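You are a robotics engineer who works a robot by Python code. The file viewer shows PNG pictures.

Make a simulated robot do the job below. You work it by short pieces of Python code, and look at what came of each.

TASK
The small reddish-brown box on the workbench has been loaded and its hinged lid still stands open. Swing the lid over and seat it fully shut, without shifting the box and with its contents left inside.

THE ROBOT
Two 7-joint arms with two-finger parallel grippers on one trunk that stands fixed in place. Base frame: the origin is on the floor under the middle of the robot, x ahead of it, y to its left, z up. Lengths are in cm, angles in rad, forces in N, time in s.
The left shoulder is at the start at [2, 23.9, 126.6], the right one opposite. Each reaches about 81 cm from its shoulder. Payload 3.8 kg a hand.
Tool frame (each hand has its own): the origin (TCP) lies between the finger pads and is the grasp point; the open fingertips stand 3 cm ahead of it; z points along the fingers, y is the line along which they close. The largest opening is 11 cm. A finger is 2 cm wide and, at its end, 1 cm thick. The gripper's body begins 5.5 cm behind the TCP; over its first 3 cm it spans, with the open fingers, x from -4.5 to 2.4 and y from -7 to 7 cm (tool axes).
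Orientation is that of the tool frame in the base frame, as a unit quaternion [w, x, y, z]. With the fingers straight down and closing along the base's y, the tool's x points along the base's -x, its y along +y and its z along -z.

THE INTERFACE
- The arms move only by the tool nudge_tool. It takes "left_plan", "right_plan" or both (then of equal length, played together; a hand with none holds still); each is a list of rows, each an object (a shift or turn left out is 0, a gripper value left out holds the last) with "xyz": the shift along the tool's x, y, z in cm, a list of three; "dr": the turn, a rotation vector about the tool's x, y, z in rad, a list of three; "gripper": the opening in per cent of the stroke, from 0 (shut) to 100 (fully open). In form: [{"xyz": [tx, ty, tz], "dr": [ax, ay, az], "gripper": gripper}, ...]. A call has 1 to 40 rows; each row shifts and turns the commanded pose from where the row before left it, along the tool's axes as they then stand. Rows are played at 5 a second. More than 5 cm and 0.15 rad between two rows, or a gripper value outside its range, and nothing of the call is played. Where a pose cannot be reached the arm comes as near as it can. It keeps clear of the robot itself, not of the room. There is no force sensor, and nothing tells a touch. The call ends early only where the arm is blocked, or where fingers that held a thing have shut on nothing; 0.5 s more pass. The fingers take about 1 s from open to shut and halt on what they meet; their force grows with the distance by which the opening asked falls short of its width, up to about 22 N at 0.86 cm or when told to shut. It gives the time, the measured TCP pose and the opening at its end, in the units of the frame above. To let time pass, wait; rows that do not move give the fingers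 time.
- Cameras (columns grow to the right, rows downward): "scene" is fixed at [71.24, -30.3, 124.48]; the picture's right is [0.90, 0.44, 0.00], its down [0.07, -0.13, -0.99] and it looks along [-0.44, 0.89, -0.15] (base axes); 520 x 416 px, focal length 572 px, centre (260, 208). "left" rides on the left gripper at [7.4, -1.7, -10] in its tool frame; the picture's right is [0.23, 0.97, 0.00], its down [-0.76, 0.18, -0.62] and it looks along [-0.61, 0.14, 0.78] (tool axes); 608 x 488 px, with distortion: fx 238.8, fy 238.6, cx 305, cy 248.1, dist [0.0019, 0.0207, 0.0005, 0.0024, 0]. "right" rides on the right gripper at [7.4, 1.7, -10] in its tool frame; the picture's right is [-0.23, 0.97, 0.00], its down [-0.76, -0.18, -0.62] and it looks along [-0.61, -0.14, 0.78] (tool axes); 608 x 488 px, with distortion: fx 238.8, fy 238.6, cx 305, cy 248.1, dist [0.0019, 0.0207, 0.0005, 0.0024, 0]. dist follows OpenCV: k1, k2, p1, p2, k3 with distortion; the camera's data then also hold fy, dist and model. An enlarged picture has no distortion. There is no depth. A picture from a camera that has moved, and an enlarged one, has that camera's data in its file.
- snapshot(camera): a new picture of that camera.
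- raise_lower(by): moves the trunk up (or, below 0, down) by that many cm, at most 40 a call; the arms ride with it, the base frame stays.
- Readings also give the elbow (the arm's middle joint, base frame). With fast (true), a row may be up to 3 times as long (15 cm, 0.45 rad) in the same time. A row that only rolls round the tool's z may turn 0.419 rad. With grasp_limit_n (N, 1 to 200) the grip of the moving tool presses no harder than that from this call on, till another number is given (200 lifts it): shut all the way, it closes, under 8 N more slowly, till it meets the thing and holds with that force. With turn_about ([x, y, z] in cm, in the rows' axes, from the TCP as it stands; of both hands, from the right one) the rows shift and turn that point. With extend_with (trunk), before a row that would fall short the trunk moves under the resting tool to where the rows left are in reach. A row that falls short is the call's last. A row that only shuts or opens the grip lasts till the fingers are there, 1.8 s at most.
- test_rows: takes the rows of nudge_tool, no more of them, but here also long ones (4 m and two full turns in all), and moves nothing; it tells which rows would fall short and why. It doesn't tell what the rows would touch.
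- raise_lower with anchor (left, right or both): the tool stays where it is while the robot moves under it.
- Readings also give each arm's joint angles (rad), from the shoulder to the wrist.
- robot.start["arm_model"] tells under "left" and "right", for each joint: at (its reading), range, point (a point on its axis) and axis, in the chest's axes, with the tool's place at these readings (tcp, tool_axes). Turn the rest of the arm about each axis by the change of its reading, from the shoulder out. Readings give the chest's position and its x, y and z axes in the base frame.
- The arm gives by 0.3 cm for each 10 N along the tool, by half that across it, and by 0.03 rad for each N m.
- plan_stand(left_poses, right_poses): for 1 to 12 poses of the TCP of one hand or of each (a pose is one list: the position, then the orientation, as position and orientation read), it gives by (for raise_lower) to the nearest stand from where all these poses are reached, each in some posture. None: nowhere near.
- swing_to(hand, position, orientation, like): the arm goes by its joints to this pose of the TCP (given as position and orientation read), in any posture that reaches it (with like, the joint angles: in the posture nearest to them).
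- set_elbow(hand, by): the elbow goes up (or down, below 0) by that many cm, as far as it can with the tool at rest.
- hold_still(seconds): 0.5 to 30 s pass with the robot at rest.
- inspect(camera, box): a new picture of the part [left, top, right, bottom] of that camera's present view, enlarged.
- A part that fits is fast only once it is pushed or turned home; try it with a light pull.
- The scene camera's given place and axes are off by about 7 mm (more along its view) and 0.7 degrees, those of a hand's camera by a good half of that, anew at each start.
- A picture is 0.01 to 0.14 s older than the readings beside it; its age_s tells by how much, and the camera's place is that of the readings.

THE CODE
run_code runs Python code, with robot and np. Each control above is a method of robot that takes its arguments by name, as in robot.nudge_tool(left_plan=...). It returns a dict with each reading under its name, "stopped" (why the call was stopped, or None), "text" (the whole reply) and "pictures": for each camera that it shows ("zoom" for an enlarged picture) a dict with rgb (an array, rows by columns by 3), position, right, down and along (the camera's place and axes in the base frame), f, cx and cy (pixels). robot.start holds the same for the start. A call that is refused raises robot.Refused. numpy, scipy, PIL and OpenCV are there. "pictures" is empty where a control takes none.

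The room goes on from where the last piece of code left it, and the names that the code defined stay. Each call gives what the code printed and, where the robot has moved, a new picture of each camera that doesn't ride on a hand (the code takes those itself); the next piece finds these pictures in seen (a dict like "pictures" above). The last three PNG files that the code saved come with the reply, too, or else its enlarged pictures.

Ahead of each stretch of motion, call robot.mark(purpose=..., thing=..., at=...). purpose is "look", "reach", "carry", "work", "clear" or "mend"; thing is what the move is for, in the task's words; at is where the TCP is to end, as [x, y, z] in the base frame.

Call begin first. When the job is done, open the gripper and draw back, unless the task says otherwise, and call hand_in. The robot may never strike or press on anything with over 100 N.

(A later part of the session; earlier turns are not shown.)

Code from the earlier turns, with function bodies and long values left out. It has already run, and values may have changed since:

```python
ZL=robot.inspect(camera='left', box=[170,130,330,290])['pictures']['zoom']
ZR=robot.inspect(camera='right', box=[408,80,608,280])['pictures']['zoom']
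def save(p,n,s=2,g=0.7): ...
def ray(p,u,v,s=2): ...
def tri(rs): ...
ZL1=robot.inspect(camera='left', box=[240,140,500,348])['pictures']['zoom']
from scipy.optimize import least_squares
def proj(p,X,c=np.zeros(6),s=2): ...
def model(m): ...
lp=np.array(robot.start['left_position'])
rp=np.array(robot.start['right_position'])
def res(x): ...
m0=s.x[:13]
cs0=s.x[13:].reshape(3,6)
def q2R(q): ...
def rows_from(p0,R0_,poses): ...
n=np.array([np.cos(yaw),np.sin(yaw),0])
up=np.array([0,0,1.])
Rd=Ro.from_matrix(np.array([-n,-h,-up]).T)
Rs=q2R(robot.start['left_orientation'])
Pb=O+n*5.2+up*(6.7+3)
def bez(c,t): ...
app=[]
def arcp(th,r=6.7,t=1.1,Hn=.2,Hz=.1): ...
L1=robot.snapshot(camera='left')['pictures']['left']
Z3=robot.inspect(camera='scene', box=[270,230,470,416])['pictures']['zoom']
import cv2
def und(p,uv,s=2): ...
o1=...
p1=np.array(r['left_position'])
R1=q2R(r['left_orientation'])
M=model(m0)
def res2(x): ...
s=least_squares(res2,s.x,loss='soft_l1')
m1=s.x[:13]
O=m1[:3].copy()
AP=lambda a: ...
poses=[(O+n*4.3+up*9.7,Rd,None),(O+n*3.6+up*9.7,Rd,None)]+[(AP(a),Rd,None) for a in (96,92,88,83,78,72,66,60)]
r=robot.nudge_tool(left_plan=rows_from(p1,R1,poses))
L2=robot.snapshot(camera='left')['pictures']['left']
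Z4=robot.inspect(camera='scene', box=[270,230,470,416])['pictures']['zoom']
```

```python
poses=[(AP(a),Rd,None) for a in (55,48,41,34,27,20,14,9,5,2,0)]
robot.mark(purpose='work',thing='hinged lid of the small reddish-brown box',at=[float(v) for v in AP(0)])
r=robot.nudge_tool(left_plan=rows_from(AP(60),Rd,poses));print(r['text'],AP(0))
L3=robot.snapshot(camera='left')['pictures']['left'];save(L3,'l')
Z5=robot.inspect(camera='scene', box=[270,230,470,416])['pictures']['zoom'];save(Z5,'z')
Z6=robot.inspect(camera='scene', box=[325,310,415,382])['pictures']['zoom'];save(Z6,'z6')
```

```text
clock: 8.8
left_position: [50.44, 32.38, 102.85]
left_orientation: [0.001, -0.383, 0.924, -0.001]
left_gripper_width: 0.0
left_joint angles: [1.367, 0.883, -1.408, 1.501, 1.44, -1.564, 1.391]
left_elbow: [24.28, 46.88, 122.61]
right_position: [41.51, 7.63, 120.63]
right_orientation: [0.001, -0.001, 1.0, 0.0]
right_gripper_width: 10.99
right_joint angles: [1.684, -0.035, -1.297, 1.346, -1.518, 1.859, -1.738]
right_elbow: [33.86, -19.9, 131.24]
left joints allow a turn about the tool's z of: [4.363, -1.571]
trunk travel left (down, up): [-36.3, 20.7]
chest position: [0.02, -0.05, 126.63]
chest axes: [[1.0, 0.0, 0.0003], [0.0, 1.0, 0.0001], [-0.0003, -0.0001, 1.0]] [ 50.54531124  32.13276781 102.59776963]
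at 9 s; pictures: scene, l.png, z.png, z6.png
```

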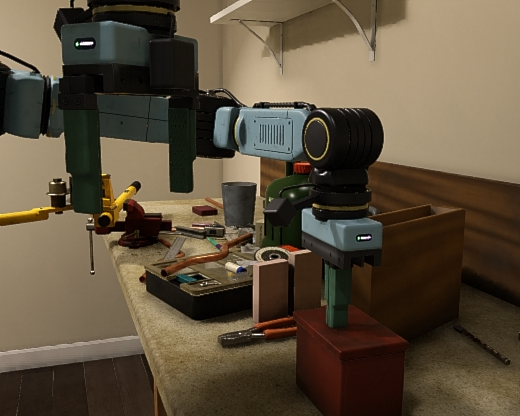

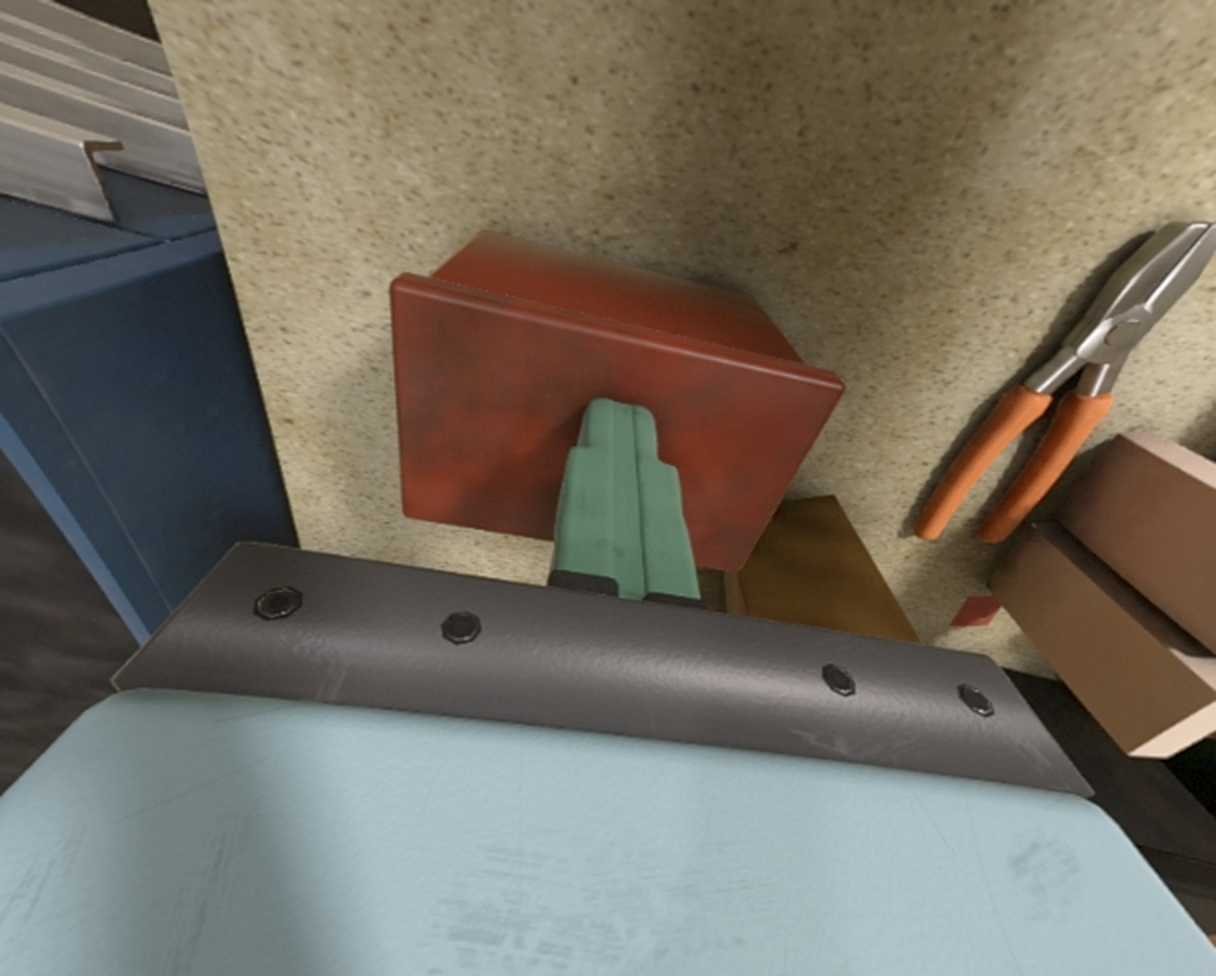

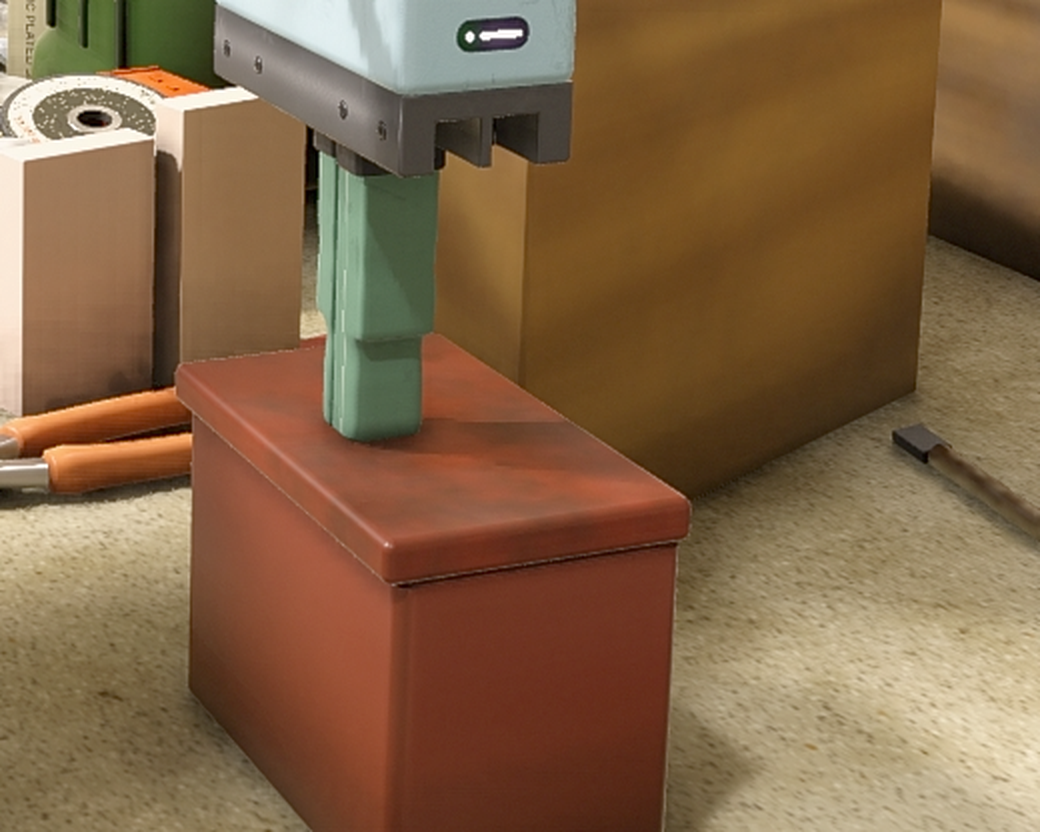

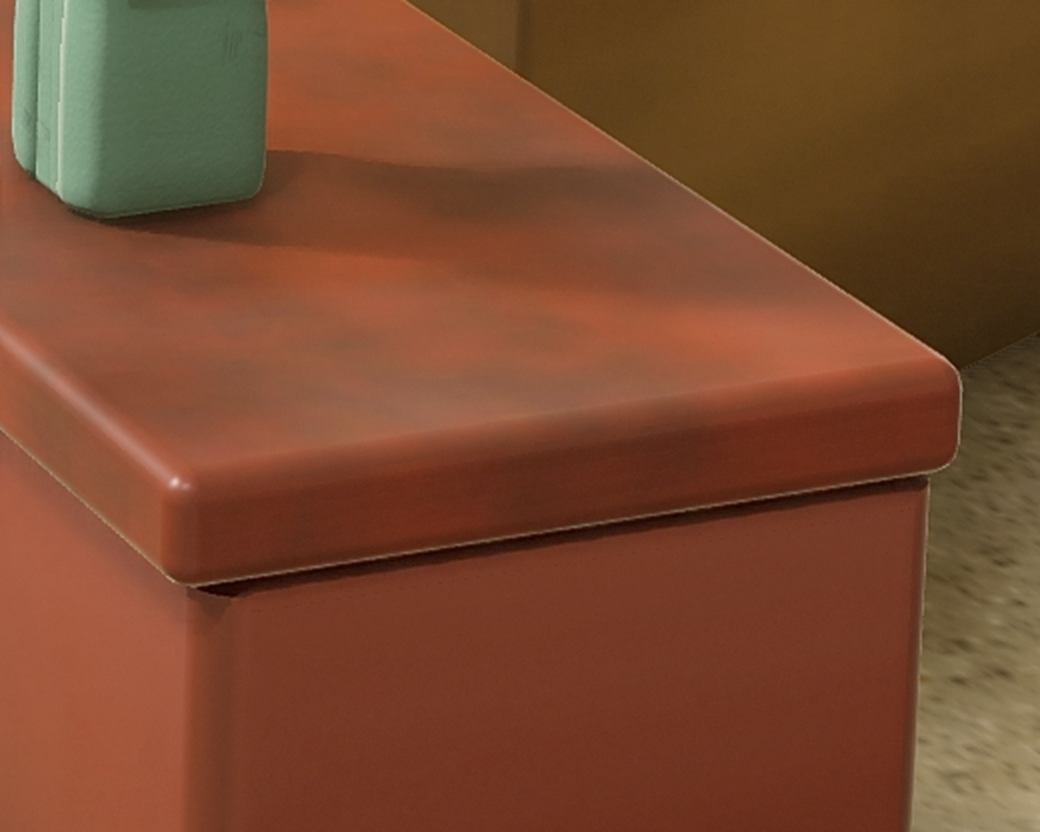

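```python
Pp=AP(0)-up*.4
robot.mark(purpose='work',thing='hinged lid of the small reddish-brown box',at=[float(v) for v in Pp])
r=robot.nudge_tool(left_plan=[{'xyz':[0,0,.2]},{'xyz':[0,0,.2]}]);print(r['left_position'],r['stopped'],Pp)
Z7=robot.inspect(camera='scene', box=[325,310,415,382])['pictures']['zoom'];save(Z7,'z7')
ZR2=robot.inspect(camera='right', box=[408,80,608,280])['pictures']['zoom'];save(ZR2,'zr')
```

```text
[50.44, 32.36, 102.84] None [ 50.54531124  32.13276781 102.19776963]
at 10 s; pictures: scene, z7.png, zr.png
```

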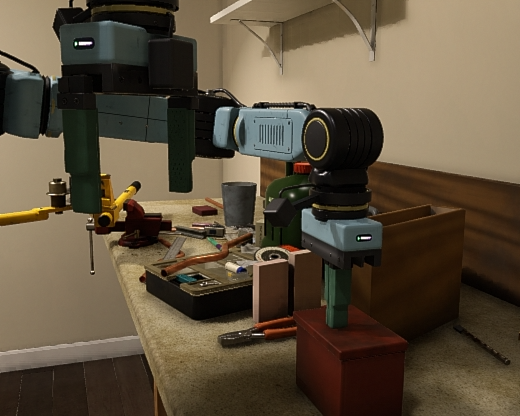

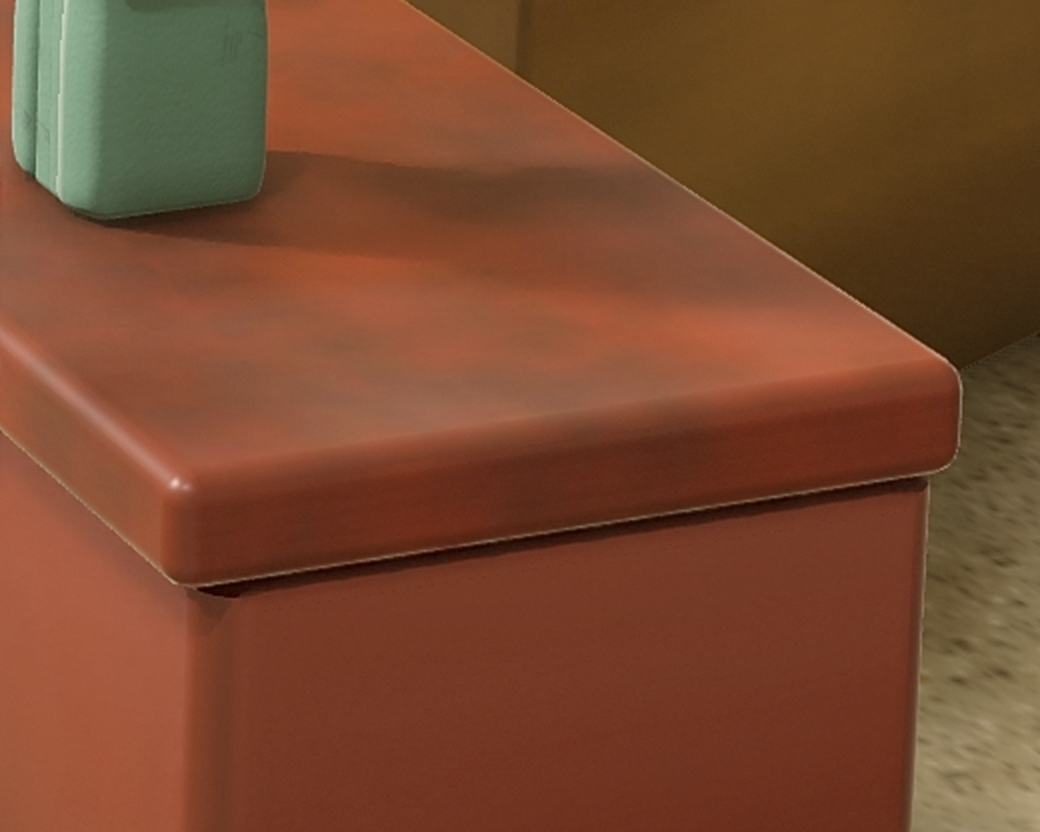

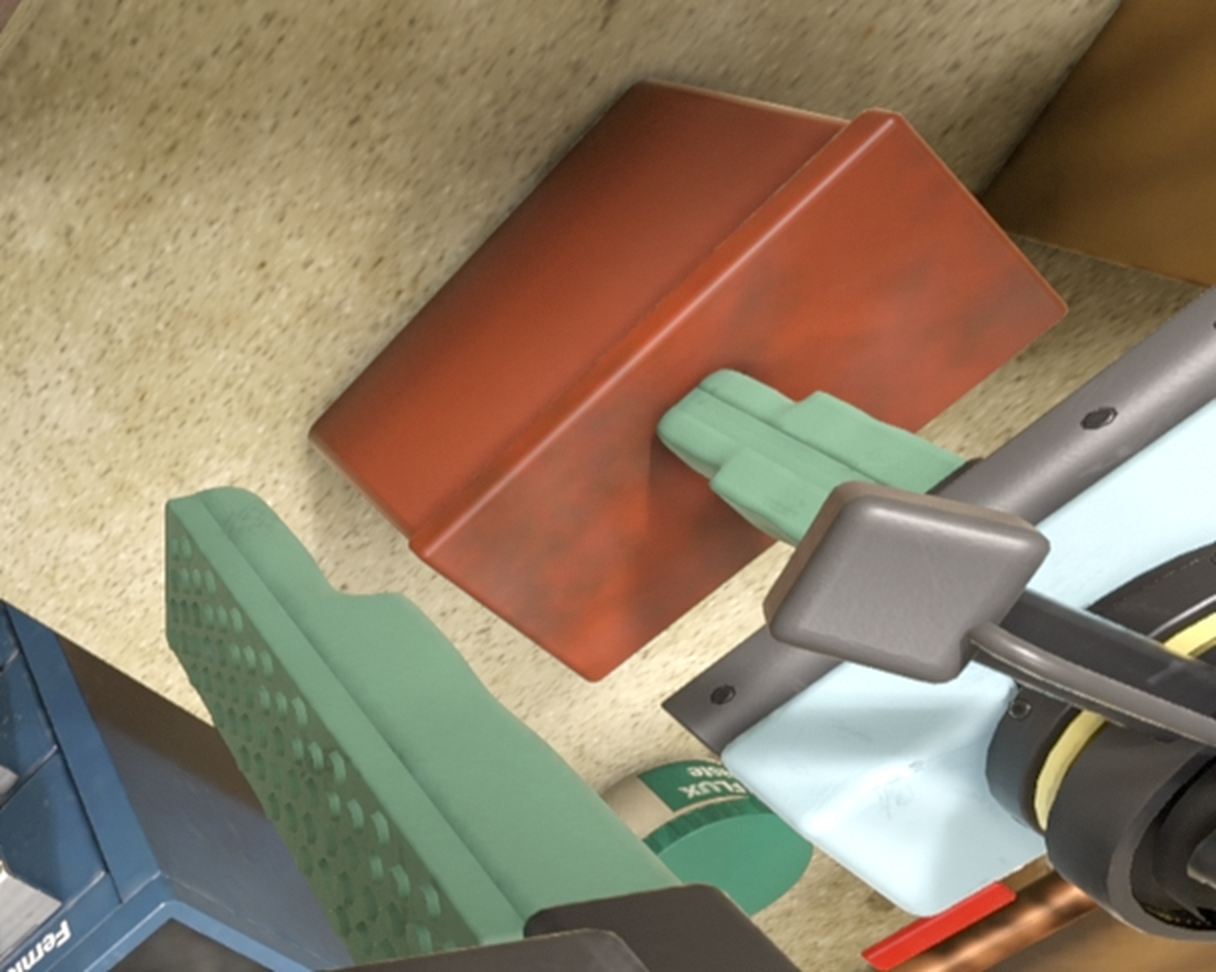

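```python
Pe=Pp+up*15-n*3
poses=[(Pp+up*1,Rd,0),(Pp+up*3,Rd,0),(Pp+up*6-n*.4,Rd,25),(Pp+up*9.5-n*1.2,Rd,50),(Pp+up*12.8-n*2.2,Rd,75),(Pe,Rd,100)]
robot.mark(purpose='clear',thing='hinged lid of the small reddish-brown box',at=[float(v) for v in Pe])
r=robot.nudge_tool(left_plan=rows_from(Pp,Rd,poses));print(r['left_position'],r['left_gripper_width'],r['stopped'])
Z8=robot.inspect(camera='scene', box=[325,310,415,382])['pictures']['zoom'];save(Z8,'z8')
Z9=robot.inspect(camera='scene', box=[270,230,470,416])['pictures']['zoom'];save(Z9,'z9')
```

```text
[48.38, 30.3, 117.44] 10.96 None
at 11 s; pictures: scene, z8.png, z9.png
```

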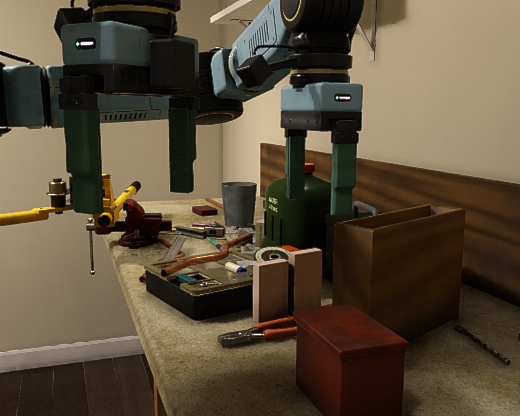

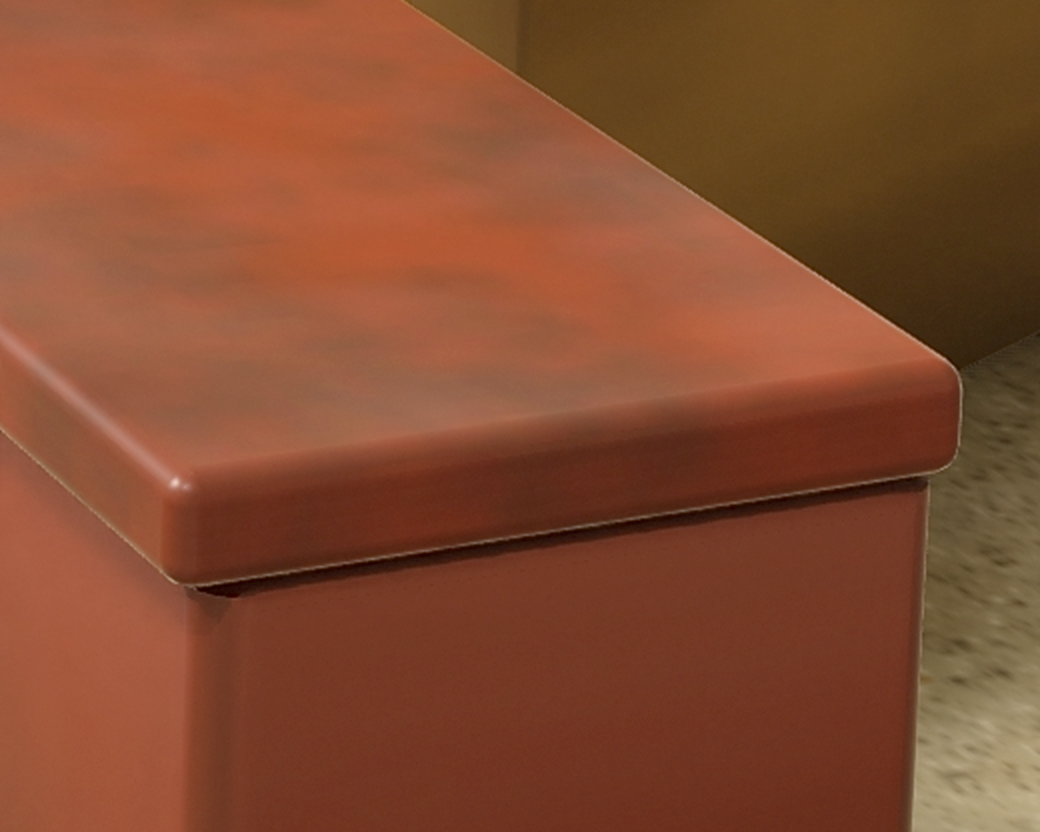

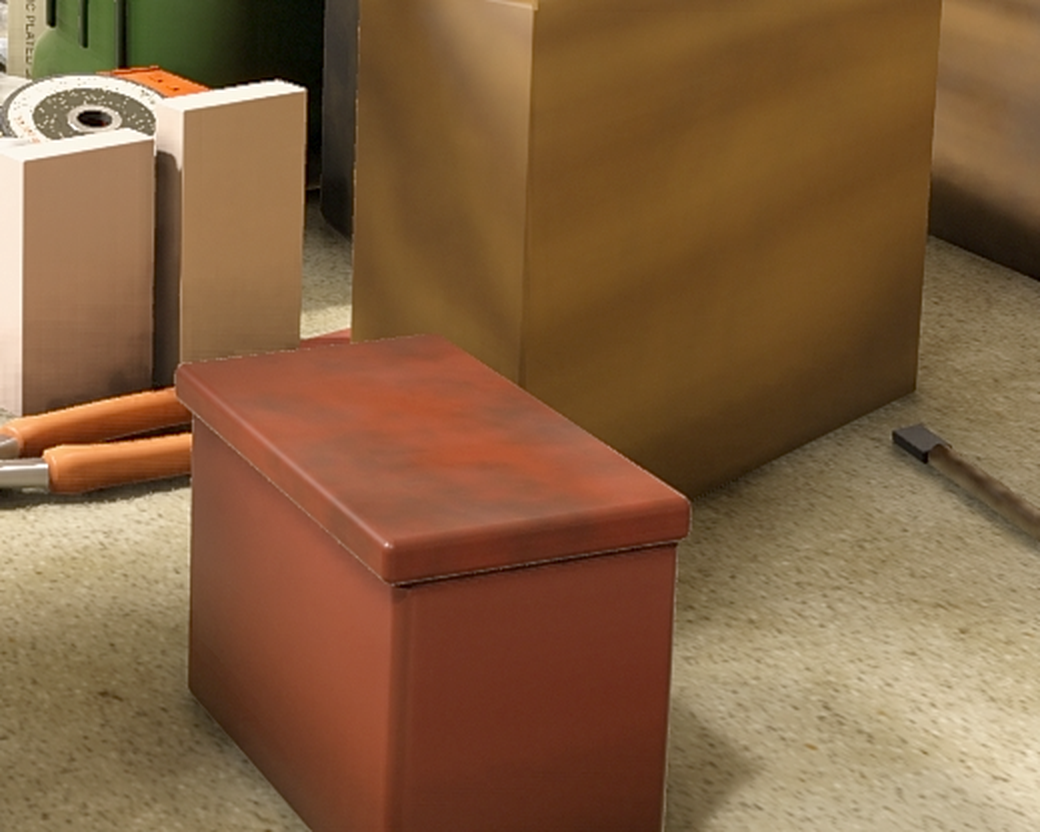

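Request:
hand_in()

```text
Handed in.
```

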